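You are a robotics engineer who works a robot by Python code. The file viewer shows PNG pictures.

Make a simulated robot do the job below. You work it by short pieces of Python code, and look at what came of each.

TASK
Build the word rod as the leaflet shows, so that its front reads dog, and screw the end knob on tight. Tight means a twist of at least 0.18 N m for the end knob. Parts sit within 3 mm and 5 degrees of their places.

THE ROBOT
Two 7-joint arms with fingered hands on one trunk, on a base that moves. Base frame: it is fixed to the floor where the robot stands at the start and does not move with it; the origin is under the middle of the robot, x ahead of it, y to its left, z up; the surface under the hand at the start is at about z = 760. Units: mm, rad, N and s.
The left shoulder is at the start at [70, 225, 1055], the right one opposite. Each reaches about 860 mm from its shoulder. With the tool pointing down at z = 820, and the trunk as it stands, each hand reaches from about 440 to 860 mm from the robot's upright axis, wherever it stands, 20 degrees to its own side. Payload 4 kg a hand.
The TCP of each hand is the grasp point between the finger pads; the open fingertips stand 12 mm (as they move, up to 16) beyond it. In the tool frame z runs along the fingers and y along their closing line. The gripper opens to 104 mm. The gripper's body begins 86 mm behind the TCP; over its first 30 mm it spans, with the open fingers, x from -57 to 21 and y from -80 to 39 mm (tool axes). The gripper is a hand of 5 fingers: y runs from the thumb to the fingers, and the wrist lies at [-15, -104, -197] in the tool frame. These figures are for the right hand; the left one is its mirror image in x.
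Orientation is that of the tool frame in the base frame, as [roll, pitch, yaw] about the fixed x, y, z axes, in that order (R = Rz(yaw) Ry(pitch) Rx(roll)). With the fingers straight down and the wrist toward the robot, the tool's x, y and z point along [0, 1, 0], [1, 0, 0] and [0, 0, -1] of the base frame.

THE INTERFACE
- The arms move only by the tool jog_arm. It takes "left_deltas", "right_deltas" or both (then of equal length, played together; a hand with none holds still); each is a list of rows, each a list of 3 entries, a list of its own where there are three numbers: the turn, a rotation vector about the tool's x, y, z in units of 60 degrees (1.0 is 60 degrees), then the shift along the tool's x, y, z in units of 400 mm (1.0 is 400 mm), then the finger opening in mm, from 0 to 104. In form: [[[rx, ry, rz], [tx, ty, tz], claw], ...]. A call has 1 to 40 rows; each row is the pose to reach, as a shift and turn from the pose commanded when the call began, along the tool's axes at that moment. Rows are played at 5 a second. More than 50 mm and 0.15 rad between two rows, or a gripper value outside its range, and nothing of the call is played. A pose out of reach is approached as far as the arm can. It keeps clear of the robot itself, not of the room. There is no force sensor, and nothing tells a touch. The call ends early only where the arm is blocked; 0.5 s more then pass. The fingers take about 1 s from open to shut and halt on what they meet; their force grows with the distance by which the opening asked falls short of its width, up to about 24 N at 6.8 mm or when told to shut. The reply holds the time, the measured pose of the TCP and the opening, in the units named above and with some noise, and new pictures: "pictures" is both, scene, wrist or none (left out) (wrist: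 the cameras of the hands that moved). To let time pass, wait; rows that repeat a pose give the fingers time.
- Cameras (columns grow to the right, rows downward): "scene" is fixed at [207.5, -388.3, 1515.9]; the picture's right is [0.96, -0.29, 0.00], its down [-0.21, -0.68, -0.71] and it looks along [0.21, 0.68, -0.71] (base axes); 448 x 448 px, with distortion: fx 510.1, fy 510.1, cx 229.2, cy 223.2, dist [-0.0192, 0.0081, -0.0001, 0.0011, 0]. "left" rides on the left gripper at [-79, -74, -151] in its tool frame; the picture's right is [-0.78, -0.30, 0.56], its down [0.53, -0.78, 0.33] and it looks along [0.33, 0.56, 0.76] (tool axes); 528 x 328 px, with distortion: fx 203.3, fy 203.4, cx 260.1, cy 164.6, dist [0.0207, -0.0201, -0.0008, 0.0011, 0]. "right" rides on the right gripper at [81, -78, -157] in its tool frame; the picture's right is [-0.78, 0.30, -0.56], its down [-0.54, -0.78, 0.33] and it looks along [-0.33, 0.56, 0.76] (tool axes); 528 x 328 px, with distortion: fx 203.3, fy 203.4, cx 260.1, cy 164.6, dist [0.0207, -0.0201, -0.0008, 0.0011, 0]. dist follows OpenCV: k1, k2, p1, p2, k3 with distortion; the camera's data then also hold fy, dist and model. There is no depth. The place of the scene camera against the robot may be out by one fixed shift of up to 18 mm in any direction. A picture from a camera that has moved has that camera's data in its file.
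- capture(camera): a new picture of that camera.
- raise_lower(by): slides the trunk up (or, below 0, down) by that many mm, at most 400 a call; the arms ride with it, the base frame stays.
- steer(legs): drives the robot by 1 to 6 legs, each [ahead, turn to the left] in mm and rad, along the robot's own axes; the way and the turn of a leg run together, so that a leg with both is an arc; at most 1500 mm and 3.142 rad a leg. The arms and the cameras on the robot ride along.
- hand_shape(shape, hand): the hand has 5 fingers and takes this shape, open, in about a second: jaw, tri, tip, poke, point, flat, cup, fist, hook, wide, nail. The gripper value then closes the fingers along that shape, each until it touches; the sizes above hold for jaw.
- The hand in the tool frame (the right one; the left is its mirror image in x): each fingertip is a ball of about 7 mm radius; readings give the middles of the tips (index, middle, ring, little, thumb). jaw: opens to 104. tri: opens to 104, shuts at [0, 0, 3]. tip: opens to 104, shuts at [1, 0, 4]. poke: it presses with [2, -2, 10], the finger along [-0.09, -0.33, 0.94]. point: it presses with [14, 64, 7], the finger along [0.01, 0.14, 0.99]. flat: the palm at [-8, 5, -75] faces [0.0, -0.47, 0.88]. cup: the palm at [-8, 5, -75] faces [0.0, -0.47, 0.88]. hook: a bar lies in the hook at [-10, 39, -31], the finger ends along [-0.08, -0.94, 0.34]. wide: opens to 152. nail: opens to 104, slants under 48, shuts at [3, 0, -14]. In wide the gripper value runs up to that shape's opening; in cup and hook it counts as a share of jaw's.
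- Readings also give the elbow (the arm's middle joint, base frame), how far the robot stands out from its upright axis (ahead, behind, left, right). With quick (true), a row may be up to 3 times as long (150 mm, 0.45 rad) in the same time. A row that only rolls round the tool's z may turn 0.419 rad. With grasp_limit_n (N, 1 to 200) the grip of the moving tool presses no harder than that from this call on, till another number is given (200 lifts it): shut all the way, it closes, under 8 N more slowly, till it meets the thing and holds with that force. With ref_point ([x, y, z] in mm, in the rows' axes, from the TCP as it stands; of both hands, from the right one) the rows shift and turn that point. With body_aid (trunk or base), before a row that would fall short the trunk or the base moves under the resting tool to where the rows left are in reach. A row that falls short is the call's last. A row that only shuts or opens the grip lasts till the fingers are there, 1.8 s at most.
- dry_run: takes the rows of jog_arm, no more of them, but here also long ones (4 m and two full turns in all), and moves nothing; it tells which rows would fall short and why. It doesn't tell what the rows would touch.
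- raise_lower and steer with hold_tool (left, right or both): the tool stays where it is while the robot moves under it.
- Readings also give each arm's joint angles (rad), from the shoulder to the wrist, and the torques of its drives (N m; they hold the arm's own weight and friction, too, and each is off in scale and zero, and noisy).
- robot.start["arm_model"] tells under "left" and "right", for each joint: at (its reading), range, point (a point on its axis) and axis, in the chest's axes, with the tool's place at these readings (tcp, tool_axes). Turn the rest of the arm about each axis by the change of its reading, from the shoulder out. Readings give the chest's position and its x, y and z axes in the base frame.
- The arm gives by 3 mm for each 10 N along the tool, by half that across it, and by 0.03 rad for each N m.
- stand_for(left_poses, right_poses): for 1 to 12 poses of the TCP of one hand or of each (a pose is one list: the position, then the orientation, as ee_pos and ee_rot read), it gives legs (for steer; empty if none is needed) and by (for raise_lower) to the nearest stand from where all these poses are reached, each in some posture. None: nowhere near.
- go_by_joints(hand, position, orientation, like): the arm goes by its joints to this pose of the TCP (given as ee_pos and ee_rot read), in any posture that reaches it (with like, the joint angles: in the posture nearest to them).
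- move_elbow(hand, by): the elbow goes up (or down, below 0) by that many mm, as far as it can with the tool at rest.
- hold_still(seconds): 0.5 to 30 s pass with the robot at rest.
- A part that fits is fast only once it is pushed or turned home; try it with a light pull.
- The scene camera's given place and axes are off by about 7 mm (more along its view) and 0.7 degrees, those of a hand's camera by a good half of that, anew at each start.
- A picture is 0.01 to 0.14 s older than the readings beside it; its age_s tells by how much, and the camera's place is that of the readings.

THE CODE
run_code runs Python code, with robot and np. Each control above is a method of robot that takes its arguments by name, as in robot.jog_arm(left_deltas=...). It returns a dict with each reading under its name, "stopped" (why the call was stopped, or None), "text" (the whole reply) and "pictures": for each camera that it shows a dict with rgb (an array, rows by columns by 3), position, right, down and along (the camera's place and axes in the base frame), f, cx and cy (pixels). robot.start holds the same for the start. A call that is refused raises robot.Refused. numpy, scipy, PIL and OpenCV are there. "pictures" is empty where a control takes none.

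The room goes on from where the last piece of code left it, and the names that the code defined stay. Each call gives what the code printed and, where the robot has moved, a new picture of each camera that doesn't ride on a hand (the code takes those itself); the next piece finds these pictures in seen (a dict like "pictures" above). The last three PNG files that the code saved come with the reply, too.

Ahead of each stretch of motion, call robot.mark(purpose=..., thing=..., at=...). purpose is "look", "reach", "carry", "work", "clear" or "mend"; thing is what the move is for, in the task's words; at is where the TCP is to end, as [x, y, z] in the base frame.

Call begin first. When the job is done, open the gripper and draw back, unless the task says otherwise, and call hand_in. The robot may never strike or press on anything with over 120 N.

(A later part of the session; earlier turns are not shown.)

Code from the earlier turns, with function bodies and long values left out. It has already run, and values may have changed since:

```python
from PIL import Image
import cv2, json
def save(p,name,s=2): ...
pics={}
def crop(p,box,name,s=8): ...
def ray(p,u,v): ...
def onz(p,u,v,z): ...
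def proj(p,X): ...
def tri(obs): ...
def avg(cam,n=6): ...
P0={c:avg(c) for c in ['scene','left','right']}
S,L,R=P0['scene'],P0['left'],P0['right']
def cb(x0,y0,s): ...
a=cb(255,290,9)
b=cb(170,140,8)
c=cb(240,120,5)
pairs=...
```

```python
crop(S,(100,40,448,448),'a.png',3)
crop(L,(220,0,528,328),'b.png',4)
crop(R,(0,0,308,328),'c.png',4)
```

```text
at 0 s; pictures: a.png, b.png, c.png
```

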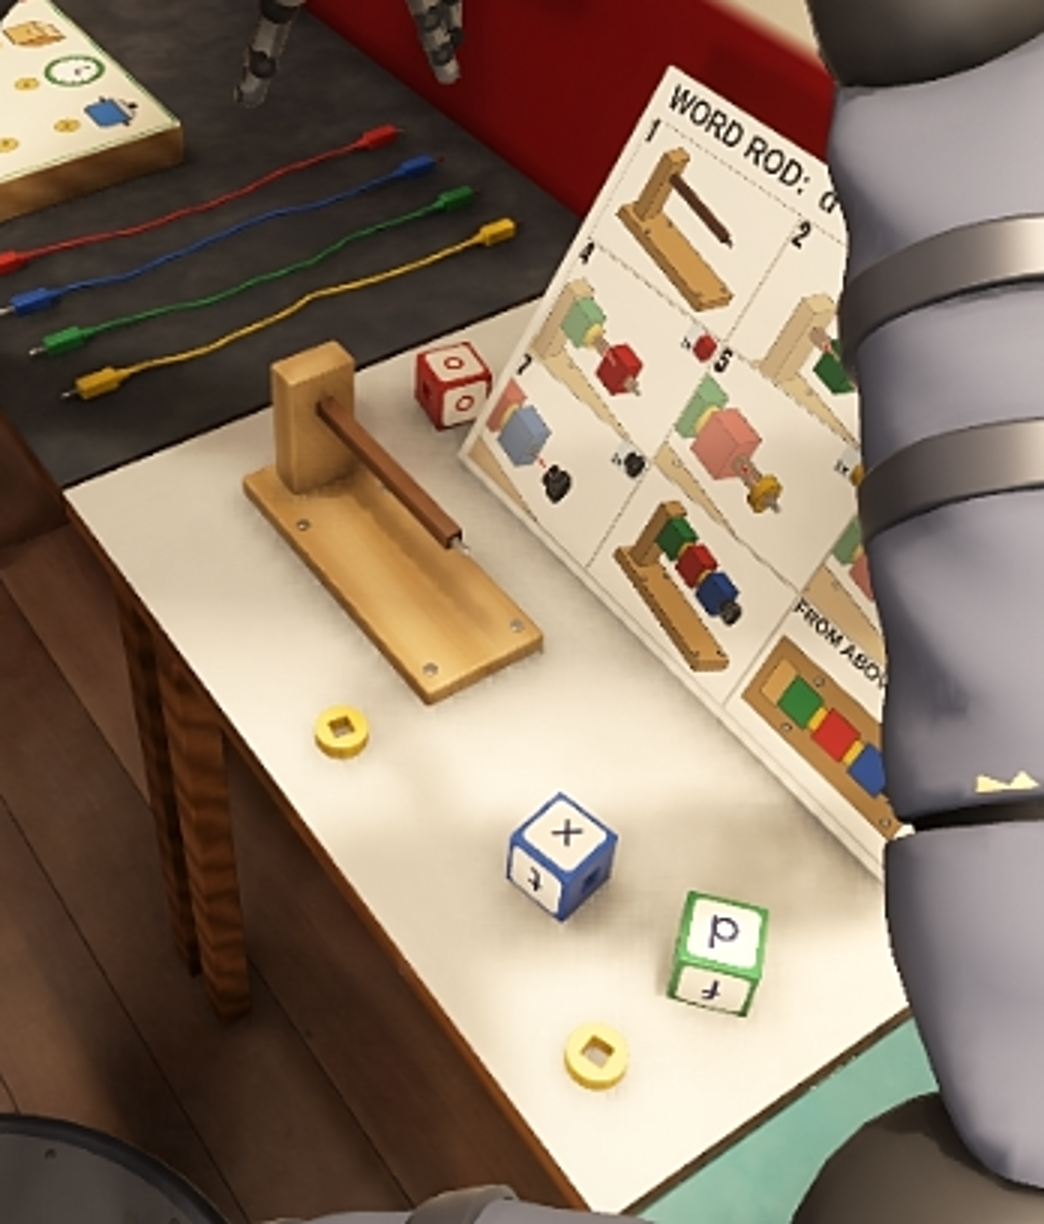

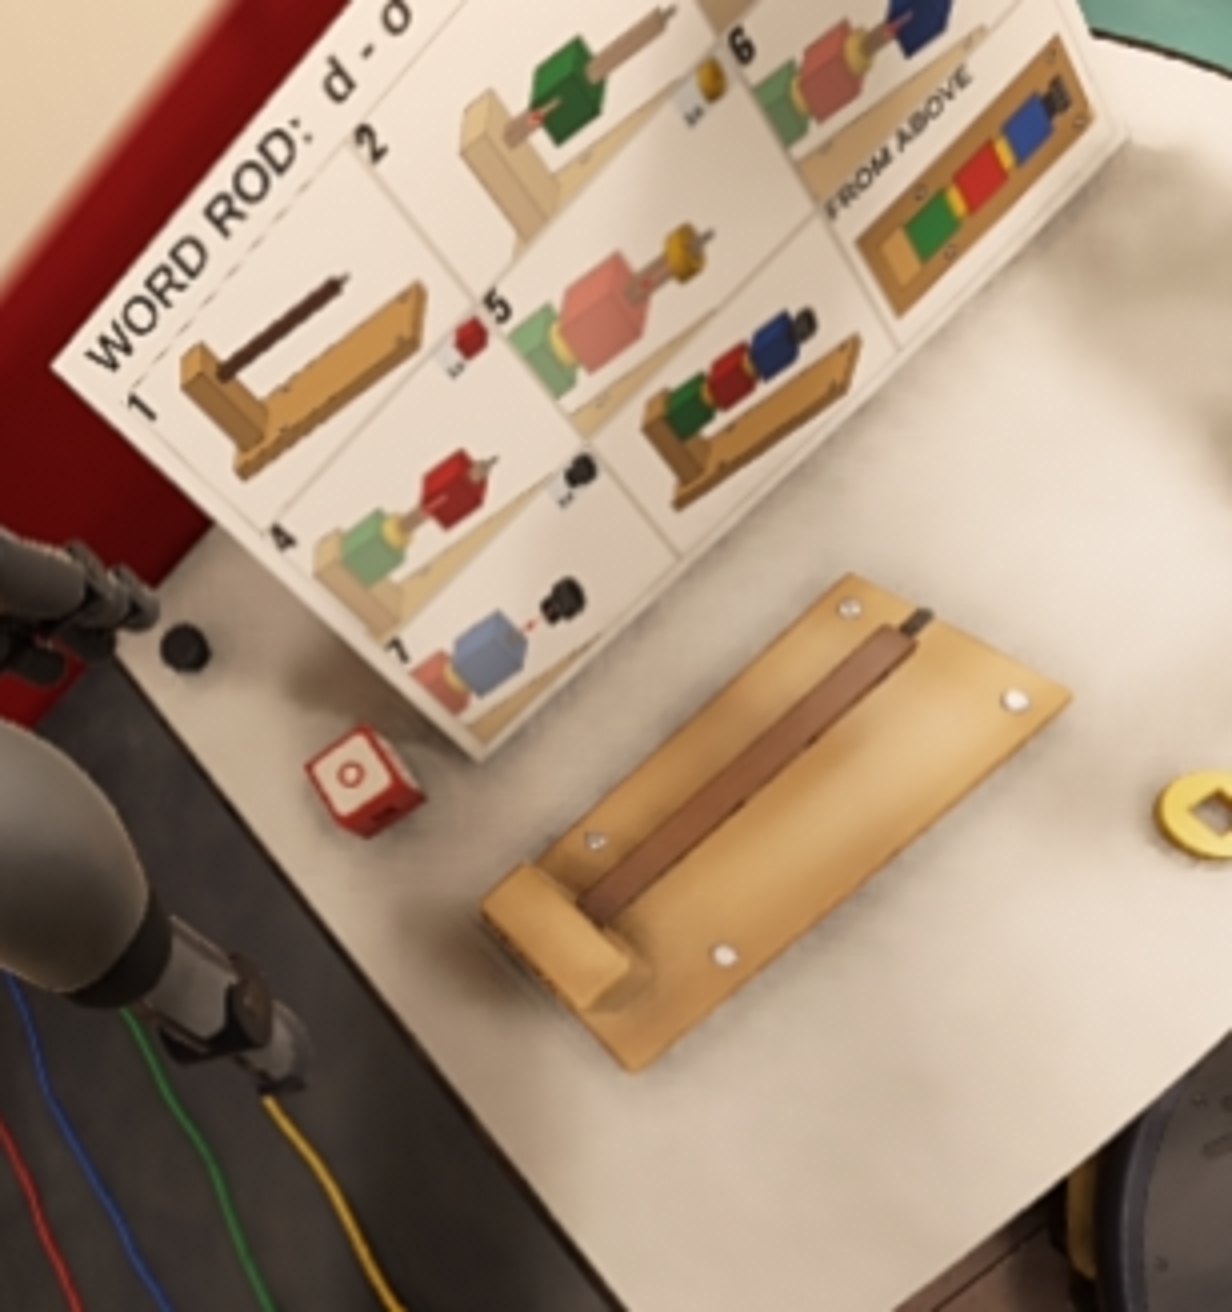

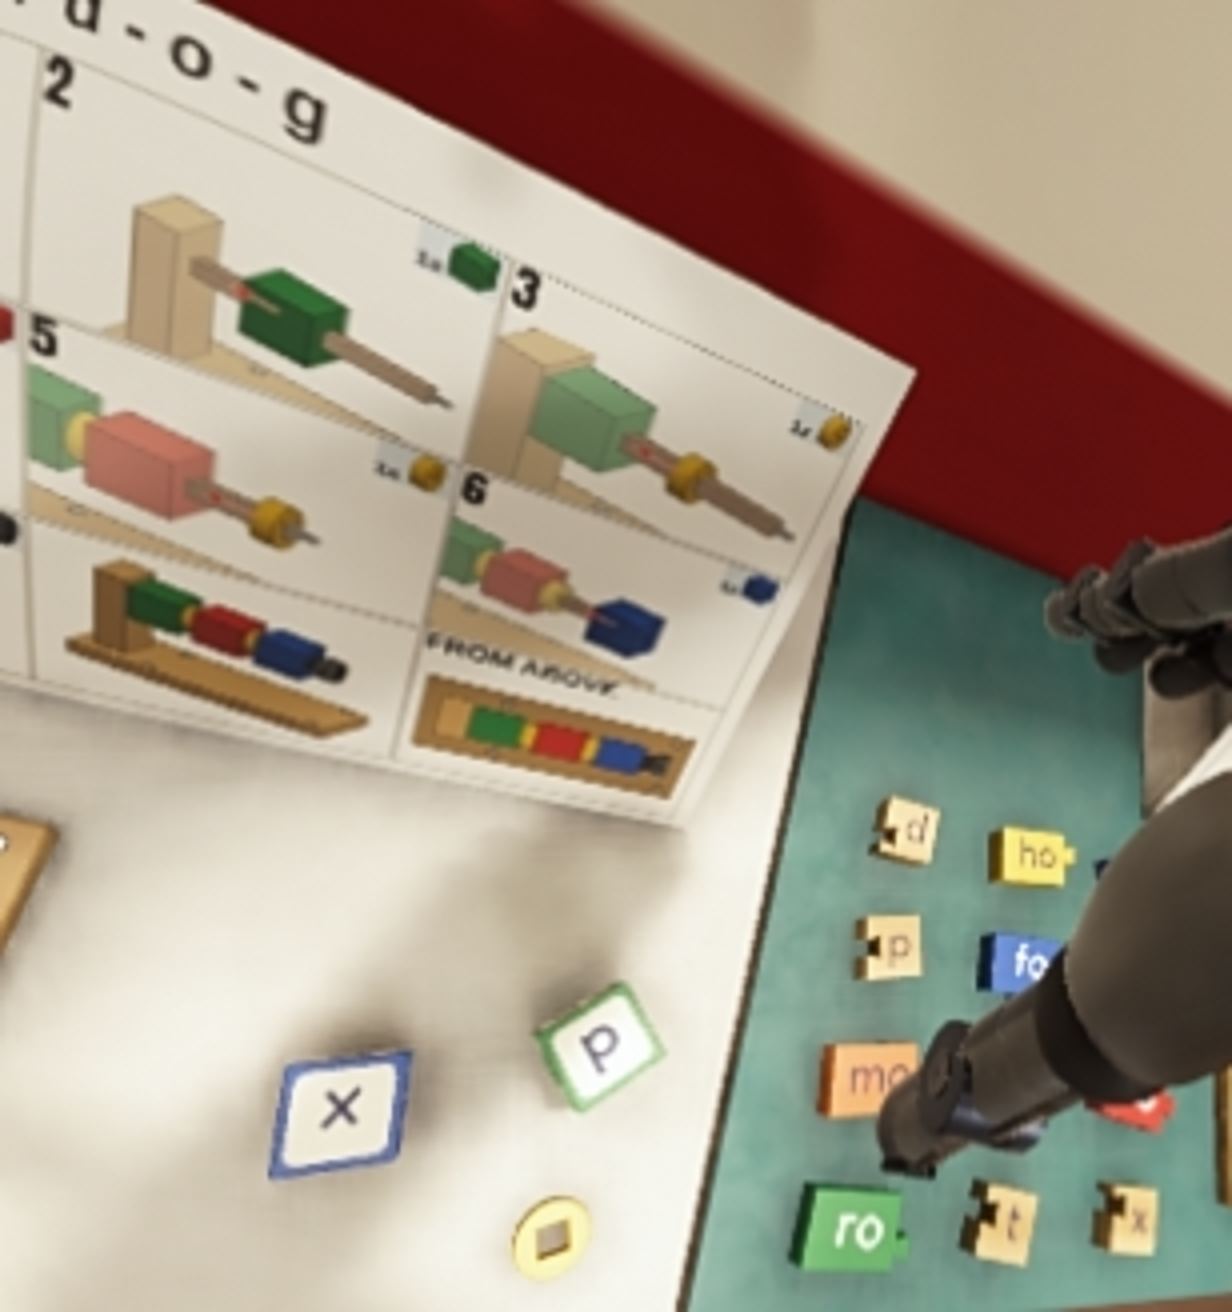

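```python
from scipy.spatial.transform import Rotation as Rot
from scipy.optimize import least_squares
for k in P0: P0[k]['cam']=k
CAL={k:np.zeros(6) for k in ['scene','left','right']}
def campose(p,cal=None):
    c=(cal or CAL)[p['cam']]
    M=np.stack([p['right'],p['down'],p['along']],1); U,_,Vt=np.linalg.svd(M); M=U@Vt
    return np.array(p['position'])+M@c[3:], M@Rot.from_rotvec(c[:3]).as_matrix()
def proj(p,X,cal=None):
    o,M=campose(p,cal); Xc=(np.atleast_2d(X)-o)@M
    x=Xc[:,0]/Xc[:,2];y=Xc[:,1]/Xc[:,2];k1,k2,p1,p2,k3=p['dist'];r2=x*x+y*y
    g=1+k1*r2+k2*r2*r2
    xd=x*g+2*p1*x*y+p2*(r2+2*x*x); yd=y*g+p1*(r2+2*y*y)+2*p2*x*y
    return np.stack([p['f']*xd+p['cx'],p['fy']*yd+p['cy']],1)
def ray(p,u,v):
    K=np.array([[p['f'],0,p['cx']],[0,p['fy'],p['cy']],[0,0,1]])
    xy=cv2.undistortPointsIter(np.array([[[u,v]]],float),K,np.array(p['dist'],float),None,None,(3,50,1e-9))[0,0]
    o,M=campose(p); d=M@np.array([xy[0],xy[1],1]); return o,d/np.linalg.norm(d)
s3=cb(100,40,3);l4=cb(220,0,4);r4=cb(0,0,4);r9=cb(50,230,9)
TR={k:[(S,*b(*pb)),(L,*c(*pc))] for k,(pb,pc) in pairs.items()}
TR['base end back'].append((R,*r4(58,826)))
TR['leaf TL']=[(S,*s3(669,66)),(L,*l4(51,366))]
TR['leaf BL']=[(S,*s3(459,456)),(L,*l4(481,762))]
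TR['leaf BR']=[(R,*r4(682,829)),(L,*l4(1130,136))]
TR['n2']=[(S,*s3(801,235)),(L,*l4(370,143)),(R,*r4(59,83))]
TR['n5']=[(S,*s3(722,361)),(L,*l4(497,305)),(R,*r4(44,336))]
TR['n6']=[(L,*l4(741,46)),(R,*r4(474,488))]
TR['red1x']=[(S,*s3(705,347)),(L,*l4(470,336))]
TR['above TL']=[(S,*s3(784,634)),(L,*l4(855,243)),(R,*r4(428,674))]
TR['above BL']=[(S,*s3(742,698)),(L,*l4(900,317)),(R,*r4(412,744))]
TR['sp5']=[(S,*s3(764,494)),(L,*l4(685,251)),(R,*r4(276,523))]
TR['x']=[(S,*a(306,247)),(R,*r9(318,422))]
TR['dbowl']=[(S,*a(785,537)),(R,*r9(906,272))]
TR['sp2']=[(S,*a(397,904)),(R,*r9(795,720))]
for i,(q,w) in enumerate(zip([(285,127),(460,260),(300,392),(138,262)],[(190,326),(482,291),(445,545),(152,586)])): TR[f'blue{i}']=[(S,*a(*q)),(R,*r9(*w))]
for i,(q,w) in enumerate(zip([(673,422),(912,477),(888,683),(636,625)],[(768,250),(953,136),(1050,298),(858,436)])): TR[f'green{i}']=[(S,*a(*q)),(R,*r9(*w))]
names=list(TR)
def unpack(x): return {k:x[6*i:6*i+6]*np.array([.01,.01,.01,1,1,1]) for i,k in enumerate(['scene','left','right'])},x[18:].reshape(-1,3)
def res(x):
    cal,X=unpack(x);r=[]
    for n,Xi in zip(names,X):
        for p,u,v in TR[n]: r+=list((proj(p,Xi,cal)[0]-[u,v])/0.5)
    r+=list(cal['scene']/[.008,.008,.008,11,11,12])
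    for k in ['left','right']: r+=list(cal[k]/[.005,.005,.005,2.5,2.5,3])
    D=dict(zip(names,X))
    r+=[(D['leaf BL'][2]-D['leaf BR'][2])/1,(D['leaf BL'][2]-762)/4,(D['spacer'][2]-D['sp2'][2])/.5,(D['red o'][2]-D['x'][2])/.5,(D['dbowl'][2]-D['x'][2])/.5,(D['screw near post front'][2]-D['screw end front'][2])/.5,(D['screw end back'][2]-D['screw end front'][2])/.5]
    return np.array(r)
x0=np.r_[np.zeros(18),np.concatenate([tri(TR[n])[0] for n in names])]
sol=least_squares(res,x0,loss='soft_l1')
cal,X=unpack(sol.x);CAL.update(cal)
for k in cal: print(k,np.degrees(cal[k][:3]).round(2).tolist(),cal[k][3:])
for n,Xi in zip(names,X): print(n,Xi,[np.round(np.linalg.norm(proj(p,Xi)[0]-[u,v]),1) for p,u,v in TR[n]])
PT=dict(zip(names,X))
```

```text
scene [-0.6, 0.68, -0.38] [ 3.3  3.8 31.1]
left [-0.02, 0.15, -0.15] [-0.9  1.2 -9.5]
right [-0.08, -0.03, 0.2] [ 0.3 -0.3 15.3]
screw near post front [386.8 337.  773.2] [np.float64(0.0), np.float64(0.0)]
screw end front [429.1 193.7 773.2] [np.float64(0.2), np.float64(0.2)]
screw end back [492.  212.1 773.2] [np.float64(0.0), np.float64(0.0)]
base end front [422.3 177.6 770. ] [np.float64(0.5), np.float64(0.4)]
base end back [506.7 200.7 769.8] [np.float64(0.8), np.float64(0.2), np.float64(0.7)]
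base post front [359.4 395.2 769.5] [np.float64(0.0), np.float64(0.0)]
post top front rod [388.9 364.6 872.7] [np.float64(0.3), np.float64(0.2)]
post top back rod [434.4 377.7 870. ] [np.float64(0.3), np.float64(0.2)]
post top front out [381.9 385.2 871.8] [np.float64(0.3), np.float64(0.2)]
post top back out [427.2 399.7 872.8] [np.float64(0.0), np.float64(0.0)]
rod end top front [447.5 227.4 849.2] [np.float64(0.1), np.float64(0.1)]
rod end top back [457.2 230.5 851.7] [np.float64(0.1), np.float64(0.0)]
stud [456.2 217.8 845.7] [np.float64(0.3), np.float64(0.2)]
red o [526.9 440.  800.1] [np.float64(0.0), np.float64(0.0)]
spacer [366.6 171.2 768.7] [np.float64(0.5), np.float64(0.3)]
leaf TL [ 654.3  423.  1021.6] [np.float64(0.1), np.float64(0.1)]
leaf BL [513.  382.6 762.4] [np.float64(0.4), np.float64(0.2)]
leaf BR [623.2 -18.6 762.1] [np.float64(0.2), np.float64(0.2)]
n2 [675.7 276.  987.4] [np.float64(0.3), np.float64(0.1), np.float64(0.2)]
n5 [633.9 264.2 912.7] [np.float64(0.3), np.float64(0.3), np.float64(0.0)]
n6 [670.  135.6 911.9] [np.float64(0.0), np.float64(0.0)]
red1x [629.8 279.8 912.2] [np.float64(0.0), np.float64(0.0)]
above TL [619.8 121.1 822. ] [np.float64(0.4), np.float64(0.3), np.float64(0.1)]
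above BL [597.4 113.5 781. ] [np.float64(0.2), np.float64(0.1), np.float64(0.3)]
sp5 [631.  187.7 872.4] [np.float64(0.3), np.float64(0.2), np.float64(0.2)]
x [454.9  43.6 800.1] [np.float64(0.2), np.float64(0.1)]
dbowl [510.9 -34.9 800.1] [np.float64(0.3), np.float64(0.2)]
sp2 [431.1 -64.  768.7] [np.float64(0.2), np.float64(0.2)]
blue0 [461.7  70.8 797.3] [np.float64(0.3), np.float64(0.2)]
blue1 [481.8  33.3 798.5] [np.float64(0.5), np.float64(0.4)]
blue2 [443.5  14.2 801.6] [np.float64(0.9), np.float64(0.5)]
blue3 [424.8  51.  798. ] [np.float64(0.7), np.float64(0.4)]
green0 [504.8  -7.9 797.5] [np.float64(0.7), np.float64(0.6)]
green1 [537.9 -29.6 798.1] [np.float64(0.4), np.float64(0.4)]
green2 [516.  -64.6 799.1] [np.float64(0.0), np.float64(0.0)]
green3 [480.7 -42.5 798.8] [np.float64(0.3), np.float64(0.3)]
at 0 s; pictures: none, as the robot has not moved
```

```python
sol=least_squares(res,x0)
cal,X=unpack(sol.x);CAL.update(cal)
for k in cal: print(k,np.degrees(cal[k][:3]).round(2).tolist(),cal[k][3:])
for n,Xi in zip(names,X): print(n,Xi,[float(np.round(np.linalg.norm(proj(p,Xi)[0]-[u,v]),1)) for p,u,v in TR[n]])
PT=dict(zip(names,X))
AM=robot.start['arm_model']
ST=dict(robot.start)
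def chest(st=None):
    st=st or ST
    return np.array(st['chest position']),np.array(st['chest axes']).T
def fk(h,q,ch=None):
    m=AM[h];Rr=np.eye(3);t=np.zeros(3);pts=[];axs=[]
    for i in range(7):
        p=np.array(m['point'][i]);ax=np.array(m['axis'][i]);ax=ax/np.linalg.norm(ax)
        pts.append(Rr@p+t);axs.append(Rr@ax)
        Ri=Rot.from_rotvec(ax*(q[i]-m['at'][i])).as_matrix()
        t=t+Rr@(p-Ri@p);Rr=Rr@Ri
    cp,cR=ch or chest()
    return cp+cR@(Rr@np.array(m['tcp'])+t), cR@Rr@np.array(m['tool_axes']).T, np.array([cp+cR@p for p in pts]),np.array([cR@p for p in axs])
def ik(h,pos,Rm,q0,ch=None,it=150):
    rg=np.array(AM[h]['range']);q=np.clip(np.array(q0,float),rg[:,0]+.03,rg[:,1]-.03)
    for k in range(it):
        p,Rc,pts,axs=fk(h,q,ch)
        e=np.r_[(pos-p)/300,Rot.from_matrix(Rm@Rc.T).as_rotvec()]
        if np.linalg.norm(e)<1e-4: break
        J=np.vstack([np.cross(axs,p-pts).T/300,axs.T])
        w=np.ones(7)
        for _ in range(2):
            Jw=J*w;dq=w*(Jw.T@np.linalg.solve(Jw@Jw.T+1e-3*np.eye(6),e))
            w=np.where(((q<=rg[:,0]+.031)&(dq<0))|((q>=rg[:,1]-.031)&(dq>0)),0,w)
        dq*=min(1,.3/(np.abs(dq).max()+1e-9))
        q=np.clip(q+dq,rg[:,0]+.03,rg[:,1]-.03)
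    return q,np.linalg.norm(e),pts
def frame(y,z):
    z=np.array(z,float);z/=np.linalg.norm(z);y=np.array(y,float);y=y-z*(y@z);y/=np.linalg.norm(y)
    return np.stack([np.cross(y,z),y,z],1)
def hd(d): return np.array([np.cos(np.radians(d)),np.sin(np.radians(d)),0])
UP=np.array([0,0,1.]);DN=-UP
def sols(h,pos,Rm,n=25,ch=None):
    rg=np.array(AM[h]['range']);rng=np.random.default_rng(0);out=[]
    for i in range(n):
        q,e,pts=ik(h,np.array(pos,float),Rm,rng.uniform(rg[:,0],rg[:,1]),ch,60)
        if e<1e-3: out.append((np.min(np.minimum(q-rg[:,0],rg[:,1]-q)),q,pts))
    out.sort(key=lambda t:-t[0]);return out
def show(name,h,pos,Rm,k=3,ch=None):
    o=sols(h,pos,Rm,ch=ch);print(name,h,len(o))
    for m,q,pts in o[:k]: print('   m%.2f'%m,np.round(q,2).tolist(),'elb',pts[3].round(),'wr',pts[5].round())
u=hd(-73.5);bk=hd(16.5);RE=np.array([452,229,845.])
G=np.array([510,-36,785.]);B=np.array([453,42,785.])
show('green near','right',G,frame(hd(57),DN))
show('green far','right',G,frame(hd(237),DN))
show('blue far','right',B,frame(hd(208),DN))
show('insert top','right',RE+u*35,frame(bk,DN))
show('insert top far','right',RE+u*35,frame(-bk,DN))
show('insert top far end','right',RE-u*120,frame(-bk,DN))
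show('insert palm up','right',RE+u*35,frame(DN,bk))
```

```text
scene [-0.59, 0.7, -0.37] [ 1.6  2.6 28.7]
left [-0.04, 0.26, -0.18] [ -3.4   2.5 -10.2]
right [-0.05, 0.16, 0.24] [-0.  -0.3 11.1]
screw near post front [385.7 338.7 773.8] [0.1, 0.1]
screw end front [428.1 195.1 773.8] [0.2, 0.2]
screw end back [491.1 213.4 773.8] [0.0, 0.0]
base end front [421.3 178.8 770.5] [0.4, 0.4]
base end back [505.9 201.9 770.3] [0.9, 0.2, 0.6]
base post front [358.2 397.  770.2] [0.0, 0.0]
post top front rod [387.9 366.5 873.5] [0.4, 0.2]
post top back rod [433.5 379.7 870.7] [0.3, 0.2]
post top front out [380.9 387.1 872.5] [0.4, 0.2]
post top back out [426.3 401.6 873.6] [0.1, 0.0]
rod end top front [446.6 228.9 849.9] [0.1, 0.0]
rod end top back [456.3 232.1 852.4] [0.1, 0.1]
stud [455.3 219.3 846.4] [0.2, 0.2]
red o [525.9 441.6 801.2] [0.0, 0.0]
spacer [365.3 172.4 769.5] [0.5, 0.3]
leaf TL [ 654.   425.3 1022.4] [0.1, 0.1]
leaf BL [512.2 384.4 762.8] [0.4, 0.3]
leaf BR [622.9 -18.3 762.4] [0.3, 0.2]
n2 [675.3 278.  988.6] [0.5, 0.3, 0.4]
n5 [633.4 266.1 913.6] [0.3, 0.2, 0.1]
n6 [669.8 137.  912.6] [0.0, 0.0]
red1x [629.3 281.5 913. ] [0.0, 0.0]
above TL [619.4 122.2 822.5] [0.4, 0.3, 0.2]
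above BL [596.8 114.5 781.5] [0.2, 0.1, 0.2]
sp5 [630.5 189.2 873. ] [0.3, 0.2, 0.2]
x [453.6  44.3 801.2] [0.3, 0.2]
dbowl [509.8 -34.5 801.2] [0.3, 0.3]
sp2 [429.7 -63.6 769.6] [0.3, 0.3]
blue0 [460.4  71.6 798.4] [0.4, 0.3]
blue1 [480.4  33.9 799.6] [0.4, 0.4]
blue2 [441.9  14.8 802.5] [0.7, 0.6]
blue3 [423.5  51.7 799.3] [0.7, 0.5]
green0 [503.4  -7.5 798.7] [0.6, 0.6]
green1 [536.8 -29.3 799.4] [0.3, 0.4]
green2 [514.7 -64.3 800.5] [0.0, 0.0]
green3 [479.4 -42.2 800.2] [0.2, 0.2]
green near right 10
   m0.64 [1.12, 0.63, -1.23, 1.87, 1.14, -1.09, 0.17] elb [ 322. -404.  939.] wr [ 466. -132.  982.]
   m0.64 [1.28, 0.66, -1.44, 1.87, 1.2, -0.96, 0.24] elb [ 332. -412.  980.] wr [ 466. -132.  982.]
   m0.17 [2.02, 0.43, -2.39, 1.87, -1.69, 0.27, -2.62] elb [ 352. -349. 1173.] wr [ 466. -132.  982.]
green far right 1
   m0.27 [1.81, -0.13, -2.26, 1.1, -0.97, 1.73, 0.0] elb [ 389. -165. 1119.] wr [554.  60. 982.]
blue far right 5
   m0.23 [1.68, -0.17, -2.04, 1.03, -0.84, 1.76, 0.59] elb [ 391. -150. 1082.] wr [538. 104. 982.]
   m0.21 [1.64, -0.15, -1.97, 1.03, 2.23, -1.79, -2.52] elb [ 393. -156. 1070.] wr [538. 104. 982.]
   m0.03 [1.91, -0.37, -2.54, 1.03, -0.32, 1.58, 0.33] elb [ 362.  -95. 1142.] wr [538. 104. 982.]
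insert top right 10
   m0.26 [1.55, -0.14, -1.59, 1.58, -2.24, 1.48, -1.67] elb [ 394. -158. 1047.] wr [ 366.  151. 1042.]
   m0.26 [1.5, -0.14, -1.54, 1.58, 0.86, -1.52, 1.44] elb [ 393. -158. 1031.] wr [ 366.  151. 1042.]
   m0.26 [1.6, -0.14, -1.63, 1.58, 0.95, -1.44, 1.5] elb [ 394. -157. 1062.] wr [ 366.  151. 1042.]
insert top far right 0
insert top far end right 0
insert palm up right 7
   m0.21 [1.04, -0.19, -1.54, 1.76, 0.13, -1.72, -1.73] elb [ 346. -142.  893.] wr [269. 154. 949.]
   m0.05 [0.39, -0.35, -1.12, 1.76, -0.49, -1.59, -2.4] elb [193. -94. 777.] wr [269. 154. 949.]
   m0.04 [0.37, -0.36, -1.11, 1.76, 2.64, 1.59, 0.72] elb [188. -91. 776.] wr [269. 154. 949.]
at 0 s; pictures: none, as the robot has not moved
```

```python
def chpose(deg,x=0,y=0,z=1055): return np.array([x,y,z],float),Rot.from_euler('z',deg,degrees=True).as_matrix()
def best(h,pos,Rm,ch,q0s):
    rg=np.array(AM[h]['range']);bst=None
    for q0 in q0s:
        q,e,pts=ik(h,np.array(pos,float),Rm,q0,ch,80)
        if e>1e-3: continue
        m=np.min(np.minimum(q-rg[:,0],rg[:,1]-q))
        if bst is None or m>bst[0]: bst=(m,q,pts)
    return bst
rng=np.random.default_rng(1)
A0=[[1.5,.3,-1.5+d,1.5,-1.9+e,1.5,f] for d in(-.6,0,.6) for e in (0,.9) for f in (-2,0)]
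def rollpose(deg): return frame(bk,-u)@Rot.from_euler('z',deg,degrees=True).as_matrix()
KN=np.array([680,510,785.])
poses={'green far':(G,frame(hd(-123),DN)),'blue far':(B,frame(hd(-152),DN)),'ins top0':(RE+35*u,frame(bk,DN)),'ins top1':(RE-120*u,frame(bk,DN)),
'spA 5':([365,172,770],frame(hd(5),DN)),'spA 95':([365,172,770],frame(hd(95),DN)),'spB -35':([430,-64,770],frame(hd(-35),DN)),'spB 55':([430,-64,770],frame(hd(55),DN)),
'roll0':(RE+20*u,rollpose(0)),'roll90':(RE+20*u,rollpose(90)),'roll130':(RE+20*u,rollpose(130)),'knob':(KN,frame(hd(30),DN)),'palmup':(RE-100*u,frame(DN,hd(40)))}
for ch in [chpose(0),chpose(25),chpose(40)]:
    print('---',np.degrees(np.arctan2(ch[1][1,0],ch[1][0,0])))
    for k,(p,Rm) in poses.items():
        o=best('right',p,Rm,ch,A0)
        print(k,None if o is None else ('m%.2f'%o[0],np.round(o[1],2).tolist(),o[2][3].round().tolist(),o[2][5].round().tolist()))
print('table corners',onz(S,*s3(65,492),760),onz(S,*s3(590,1210),760),onz(S,*s3(905,1010),760),onz(S,*s3(545,296),760),onz(L,*l4(113,655),760),onz(L,*l4(210,525),760))
print('knob',onz(L,*c(131,210),775))
```

```text
--- 0.0
green far ('m0.20', [1.73, -0.08, -2.12, 1.1, -1.11, 1.81, 0.05], [395.0, -180.0, 1098.0], [554.0, 60.0, 982.0])
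blue far ('m0.22', [1.69, -0.18, -2.06, 1.03, -0.82, 1.75, 0.58], [390.0, -149.0, 1085.0], [538.0, 104.0, 982.0])
ins top0 ('m0.26', [1.56, -0.14, -1.6, 1.58, -2.23, 1.47, -1.66], [393.0, -158.0, 1051.0], [366.0, 151.0, 1042.0])
ins top1 None
spA 5 ('m0.19', [1.41, -0.21, -1.75, 1.8, -2.35, 1.71, -1.2], [384.0, -136.0, 1002.0], [262.0, 148.0, 967.0])
spA 95 ('m0.23', [0.68, -0.1, -0.95, 1.74, -2.28, 1.56, 2.78], [285.0, -177.0, 809.0], [389.0, 69.0, 967.0])
spB -35 ('m0.40', [1.83, 0.21, -2.11, 2.12, -1.99, 1.56, -0.57], [388.0, -277.0, 1128.0], [336.0, -16.0, 967.0])
spB 55 ('m0.33', [1.32, 0.83, -1.59, 2.18, -2.13, 0.91, -2.63], [299.0, -456.0, 995.0], [382.0, -158.0, 967.0])
roll0 ('m0.66', [0.72, 0.26, -1.23, 1.65, -2.2, 0.1, -1.75], [287.0, -292.0, 815.0], [414.0, -9.0, 830.0])
roll90 ('m0.60', [1.31, 0.2, -1.55, 1.46, -1.15, 0.81, -0.89], [386.0, -272.0, 972.0], [499.0, 16.0, 949.0])
roll130 ('m0.43', [1.31, 0.03, -1.52, 1.04, -0.72, 1.28, -0.72], [389.0, -216.0, 970.0], [567.0, 37.0, 935.0])
knob None
palmup ('m0.04', [1.18, -0.36, -1.64, 1.54, -2.82, 1.32, 1.3], [347.0, -89.0, 938.0], [263.0, 210.0, 949.0])
--- 25.0
green far ('m0.32', [1.88, 0.56, -2.25, 1.64, -1.09, 1.67, 0.32], [479.0, -203.0, 1130.0], [554.0, 60.0, 982.0])
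blue far ('m0.39', [1.83, 0.46, -2.17, 1.59, -0.81, 1.51, 0.81], [482.0, -168.0, 1121.0], [538.0, 104.0, 982.0])
ins top0 ('m0.54', [1.85, 0.33, -1.9, 1.97, -2.06, 1.41, -1.26], [475.0, -124.0, 1136.0], [366.0, 151.0, 1042.0])
ins top1 ('m0.31', [1.57, -0.1, -1.61, 1.47, -2.21, 1.63, -1.44], [433.0, 10.0, 1054.0], [322.0, 300.0, 1042.0])
spA 5 ('m0.40', [1.83, 0.05, -2.08, 2.11, -2.04, 1.51, -0.65], [450.0, -38.0, 1130.0], [262.0, 148.0, 967.0])
spA 95 ('m0.38', [1.66, 0.59, -1.97, 2.12, -2.02, 0.64, -2.62], [487.0, -206.0, 1072.0], [389.0, 69.0, 967.0])
spB -35 ('m0.06', [2.07, 0.52, -2.5, 2.46, -1.97, 1.46, -0.2], [463.0, -203.0, 1181.0], [336.0, -16.0, 967.0])
spB 55 None
roll0 ('m0.29', [0.21, 0.56, -0.65, 2.01, -2.58, 0.22, -1.55], [297.0, -293.0, 779.0], [414.0, -9.0, 830.0])
roll90 ('m0.61', [0.63, 0.57, -0.65, 1.9, -1.75, 1.21, -0.6], [392.0, -251.0, 834.0], [499.0, 16.0, 949.0])
roll130 ('m0.92', [1.12, 0.71, -1.29, 1.6, -0.88, 1.09, -0.5], [460.0, -255.0, 946.0], [567.0, 37.0, 935.0])
knob None
palmup ('m0.30', [1.79, -0.1, -2.09, 1.87, -2.49, 1.28, 2.07], [428.0, 6.0, 1116.0], [263.0, 210.0, 949.0])
--- 40.0
green far ('m0.23', [1.84, 1.05, -2.15, 1.88, -1.25, 1.78, 0.47], [511.0, -227.0, 1093.0], [554.0, 60.0, 982.0])
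blue far ('m0.37', [1.63, 0.96, -1.88, 1.85, -1.04, 1.64, 1.04], [522.0, -196.0, 1061.0], [538.0, 104.0, 982.0])
ins top0 ('m0.31', [1.76, 0.69, -1.82, 2.2, -2.14, 1.61, -1.2], [525.0, -109.0, 1100.0], [366.0, 151.0, 1042.0])
ins top1 ('m0.56', [1.92, 0.16, -2.0, 1.73, -1.9, 1.41, -1.11], [459.0, 47.0, 1158.0], [322.0, 300.0, 1042.0])
spA 5 ('m0.21', [2.03, 0.15, -2.32, 2.31, -1.96, 1.37, -0.37], [451.0, 38.0, 1188.0], [262.0, 148.0, 967.0])
spA 95 ('m0.18', [0.84, 0.95, -1.11, 2.34, -2.16, 1.12, -2.82], [487.0, -222.0, 925.0], [389.0, 69.0, 967.0])
spB -35 None
spB 55 None
roll0 ('m0.19', [-0.18, 0.65, -0.24, 2.17, -2.67, 0.19, -1.47], [301.0, -296.0, 790.0], [414.0, -9.0, 830.0])
roll90 ('m0.40', [0.34, 0.95, -0.42, 2.11, -1.66, 1.02, -0.52], [431.0, -277.0, 875.0], [499.0, 16.0, 949.0])
roll130 ('m0.68', [0.46, 0.85, -0.44, 1.83, -1.2, 1.31, -0.29], [443.0, -239.0, 863.0], [567.0, 37.0, 935.0])
knob None
palmup ('m0.35', [1.8, 0.16, -2.14, 2.08, -2.51, 1.44, 2.2], [469.0, 51.0, 1119.0], [263.0, 210.0, 949.0])
table corners [238.7 431.1 760. ] [ 398.7 -132.6  760. ] [596.  -85.4 760. ] [643.4 550.1 760. ] [719.7 576.1 760. ] [768.1 463.6 760. ]
knob [676.4 513.5 775. ]
at 0 s; pictures: none, as the robot has not moved
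```

```python
from scipy.spatial.transform import Slerp
from scipy.interpolate import PchipInterpolator
def upd(r):
    for k,v in r.items():
        if k not in('pictures','text'): ST[k]=v
    return r
def pose_of(r,h): return np.array(r[h+'_ee_pos'],float),Rot.from_euler('xyz',r[h+'_ee_rot']).as_matrix()
rs=[robot.capture(camera='right') for i in range(10)]
print(rs[0].keys()); print(rs[0]['text'])
np.set_printoptions(precision=2)
print([r['pictures']['right']['position'] for r in rs])
if 'right_ee_pos' in rs[0]: print(np.std([r['right_ee_pos'] for r in rs],0),np.std([r['right_ee_rot'] for r in rs],0)*1000)
CMD={h:pose_of(robot.start,h) for h in['left','right']}
CLAW={'left':104,'right':104}
def plan(h,wps,vmax=36,wmax=.125,n=None,start=None):
    """wps: list of (pos,R,claw). smooth path through them"""
    p0,R0=start or CMD[h]
    P=[p0]+[np.array(w[0],float) for w in wps];Rs=[R0]+[w[1] for w in wps];C=[CLAW[h]]+[w[2] for w in wps]
    d=[max(np.linalg.norm(P[i+1]-P[i])/vmax,Rot.from_matrix(Rs[i+1]@Rs[i].T).magnitude()/wmax,1e-3) for i in range(len(wps))]
    s=np.r_[0,np.cumsum(d)];T=s[-1]
    ramp=min(2.,T/2+1e-6)
    N=n or max(1,int(np.ceil(T+ramp)))
    t=np.arange(1,N+1)/N; f=ramp/(T+ramp)
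    v=1/(1-f); ss=np.where(t<f,v*t*t/(2*f),np.where(t>1-f,1-v*(1-t)**2/(2*f),v*(t-f/2)))*T
    ss=np.clip(ss,0,T)
    Pi=PchipInterpolator(s,np.array(P))(ss) if len(P)>2 else np.array([np.interp(ss,s,np.array(P)[:,k]) for k in range(3)]).T
    Ri=Slerp(s,Rot.from_matrix(np.array(Rs)))(ss).as_matrix();Ci=np.interp(ss,s,C)
    return [(Pi[i],Ri[i],Ci[i]) for i in range(N)]
def torows(h,path):
    p0,R0=CMD[h]
    return [[(Rot.from_matrix(R0.T@Rm).as_rotvec()/np.radians(60)).tolist(),(R0.T@(p-p0)/400).tolist(),float(c)] for p,Rm,c in path]
def dry(h,path):
    r=robot.dry_run(**{h+'_deltas':torows(h,path)});print(r['text']);return r
def brief(r,hs):
    print('t',r.get('time_s'),'stopped',r.get('stopped'))
    for h in hs:
        p,Rm=pose_of(r,h);print(h,p,'err',p-CMD[h][0],'deg',np.degrees(Rot.from_matrix(Rm@CMD[h][1].T).as_rotvec()),'w',r[h+'_gripper_width'],'q',r[h+'_joint angles'],'elb',r[h+'_elbow'])
def play(paths,**kw):
    n=max(len(p) for p in paths.values())
    paths={h:p+[p[-1]]*(n-len(p)) for h,p in paths.items()}
    r=upd(robot.jog_arm(**{h+'_deltas':torows(h,p) for h,p in paths.items()},**kw))
    for h,p in paths.items():
        CMD[h]=(p[-1][0].copy(),p[-1][1].copy());CLAW[h]=p[-1][2]
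    brief(r,paths)
    if r['stopped'] or 'short' in r['text']: print(r['text'])
    return r
look=(np.array([528,-38,935.]),frame(hd(-85),DN),70)
pa=plan('right',[look]);print(len(pa));dry('right',pa)
dry('right',plan('right',[look,(G+[0,0,60],frame(hd(-123),DN),70),(G,frame(hd(-123),DN),70)]))
```

```text
dict_keys(['stopped', 'text', 'taken', 'pictures'])
taken
[array([ 488.1,   33.4, 1284.6]), array([ 488.1,   33.4, 1284.6]), array([ 488.1,   33.4, 1284.6]), array([ 488.1,   33.4, 1284.6]), array([ 488.1,   33.4, 1284.6]), array([ 488.1,   33.4, 1284.6]), array([ 488.1,   33.4, 1284.6]), array([ 488.1,   33.4, 1284.6]), array([ 488.1,   33.4, 1284.6]), array([ 488.1,   33.4, 1284.6])]
14
every row is in reach
right fingertips at the last pose, as now bent (base frame): [[539.0, -95.0, 933.0], [522.0, -98.0, 932.0], [505.0, -99.0, 936.0], [490.0, -99.0, 955.0], [522.0, 21.0, 934.0]]
every row is in reach
right fingertips at the last pose, as now bent (base frame): [[483.0, -88.0, 783.0], [468.0, -79.0, 782.0], [454.0, -70.0, 786.0], [443.0, -60.0, 805.0], [542.0, 14.0, 784.0]]
at 0 s; pictures: scene
```

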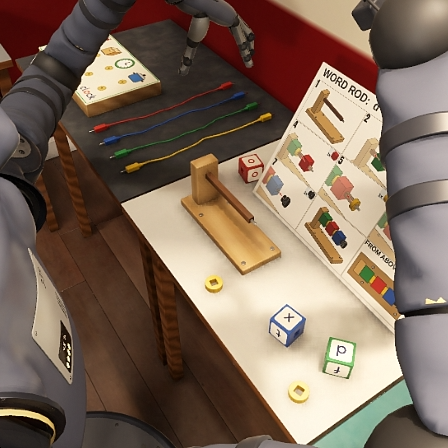

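```python
MOUNT={}
for h in['left','right']:
    p,Rm=pose_of(robot.start,h);q=P0[h]
    M=np.stack([q['right'],q['down'],q['along']],1)
    MOUNT[h]=(Rm.T@(q['position']-p),Rm.T@M);print(h,MOUNT[h][0]);print(np.round(MOUNT[h][1].T,4).tolist())
def virt(h,p,Rm):
    q=dict(P0[h]);M=Rm@MOUNT[h][1];q.update(position=p+Rm@MOUNT[h][0],right=M[:,0],down=M[:,1],along=M[:,2]);return q
v=virt('right',look[0],look[1]);print(v['position'],proj(v,[G,B,RE]))
robot.mark(purpose='reach',thing='green letter cube',at=[510,-36,785])
r=upd(robot.hand_shape(shape='tri',hand='right'));print(r['right_fingertips'],r['right_gripper_width'])
r=play({'right':pa})
print(r['right_fingertips'])
def snap(cam,n=4):
    p=avg(cam,n);p['cam']=cam
    if cam!='scene': p['tool']=pose_of(ST,cam)
    return p
R1=snap('right');S1=snap('scene')
save(R1,'a.png',3)
```

```text
left [ -81.16  -73.13 -153.26]
[[-0.7766, -0.294, 0.5571], [0.5334, -0.7775, 0.3332], [0.3351, 0.556, 0.7607]]
right [  79.88  -78.26 -157.53]
[[-0.7768, 0.2952, -0.5563], [-0.5348, -0.7757, 0.3352], [-0.3327, 0.5578, 0.7604]]
[ 600.76   46.92 1092.53] [[209.63 231.68]
 [215.42 308.47]
 [281.99  96.06]]
[[9.2, 58.3, 3.5], [-8.9, 58.9, 4.1], [-25.0, -8.1, -50.1], [-35.8, -9.1, -55.9], [-0.3, -58.4, 1.7]] 102.0
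t 4.1 stopped None
right [528.6 -38.3 937. ] err [ 0.6 -0.3  2. ] deg [-0.14 -0.13  0.1 ] w 70.7 q [2.063, -0.01, -2.016, 1.333, -1.279, 1.874, -0.517] elb [365.6, -203.8, 1201.8]
[[7.8, 42.4, 3.8], [-8.5, 41.6, 4.1], [-24.9, -6.4, -54.5], [-35.9, -8.4, -62.2], [-0.9, -43.3, 2.7]]
at 4 s; pictures: scene, a.png
```

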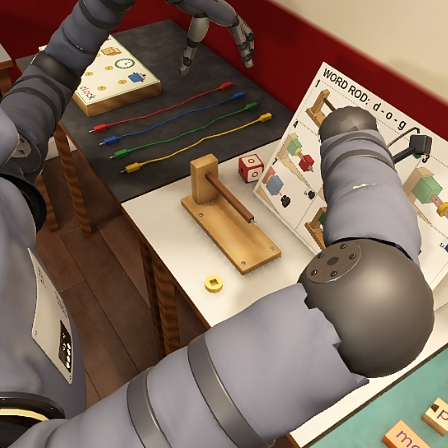

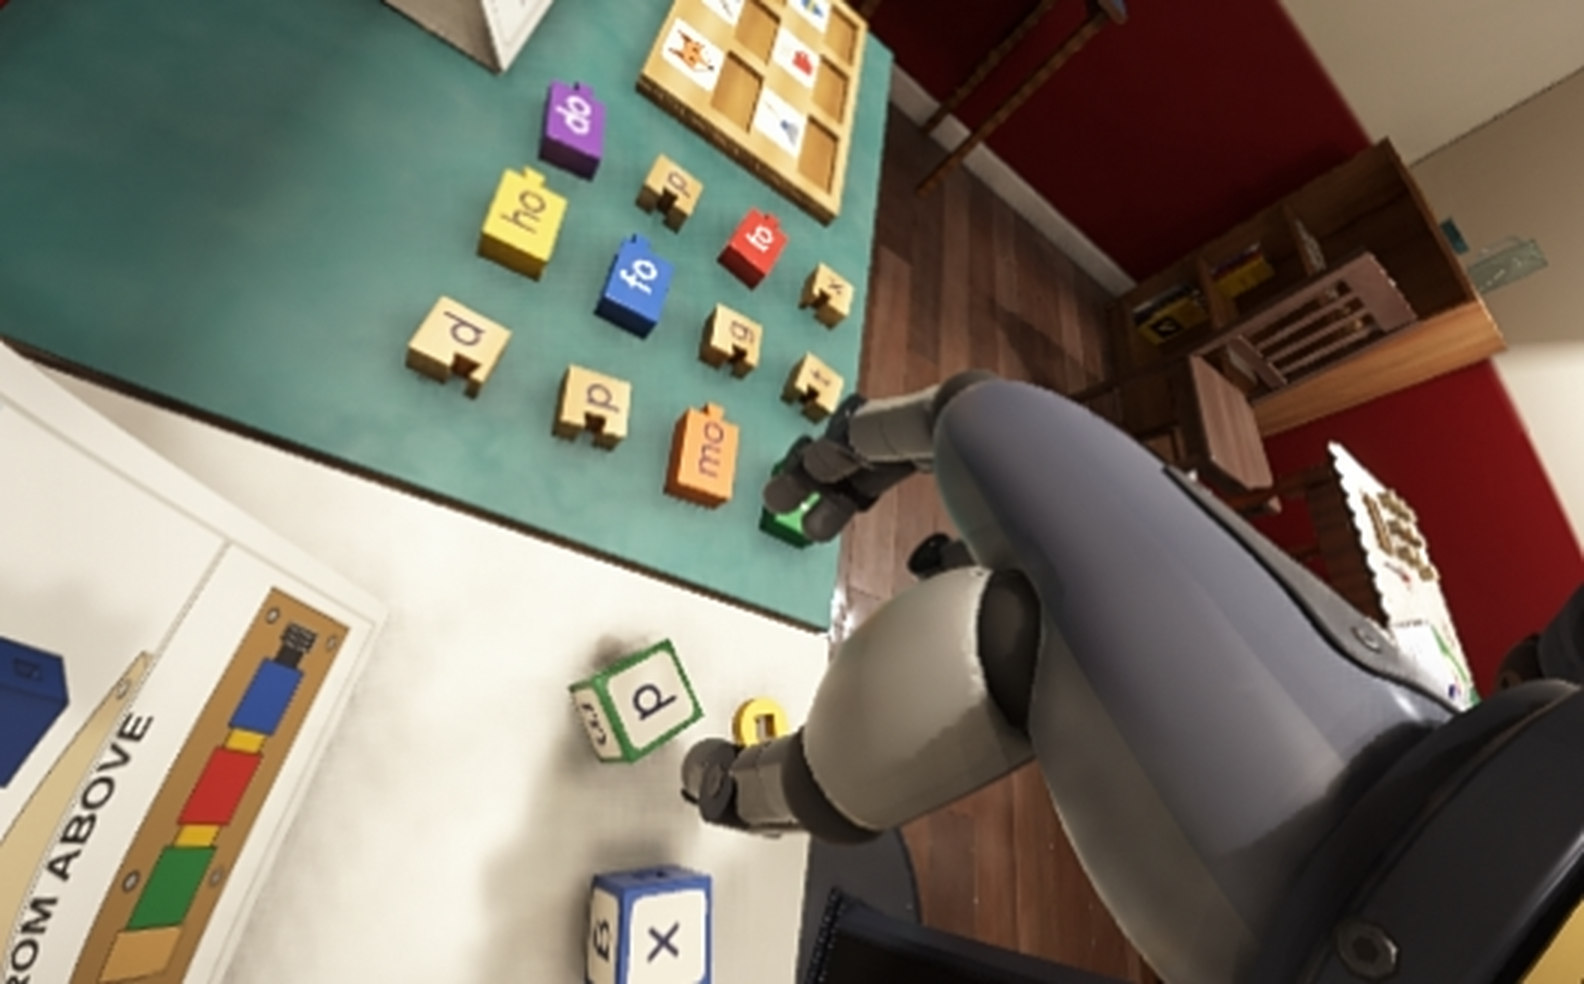

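```python
R1=snap('right',10)
def rect(p,quad,sz=400):
    H=cv2.getPerspectiveTransform(np.float32([[40,40],[sz-40,40],[sz-40,sz-40],[40,sz-40]]),np.float32(quad))
    return cv2.warpPerspective(p['rgb'],H,(sz,sz),flags=cv2.INTER_CUBIC|cv2.WARP_INVERSE_MAP)
t3=cb(0,0,3)
g=rect(R1,[t3(632,763),t3(597,673),t3(568,688),t3(602,763)])
bl=rect(R1,[t3(620,1003),t3(620,884),t3(590,885),t3(587,990)])
Image.fromarray(np.hstack([g,bl])).save('a.png')
crop(R1,(175,200,275,328),'b.png',10)
crop(R1,(0,180,140,328),'c.png',8)
p,Rm=R1['tool'];M=np.stack([R1['right'],R1['down'],R1['along']],1);print(Rm.T@(R1['position']-p),np.round((Rm.T@M).T,4).tolist())
```

```text
[  81.85  -78.56 -156.04] [[-0.7766, 0.2952, -0.5566], [-0.5335, -0.778, 0.3318], [-0.3351, 0.5547, 0.7616]]
at 4 s; pictures: a.png, b.png, c.png
```

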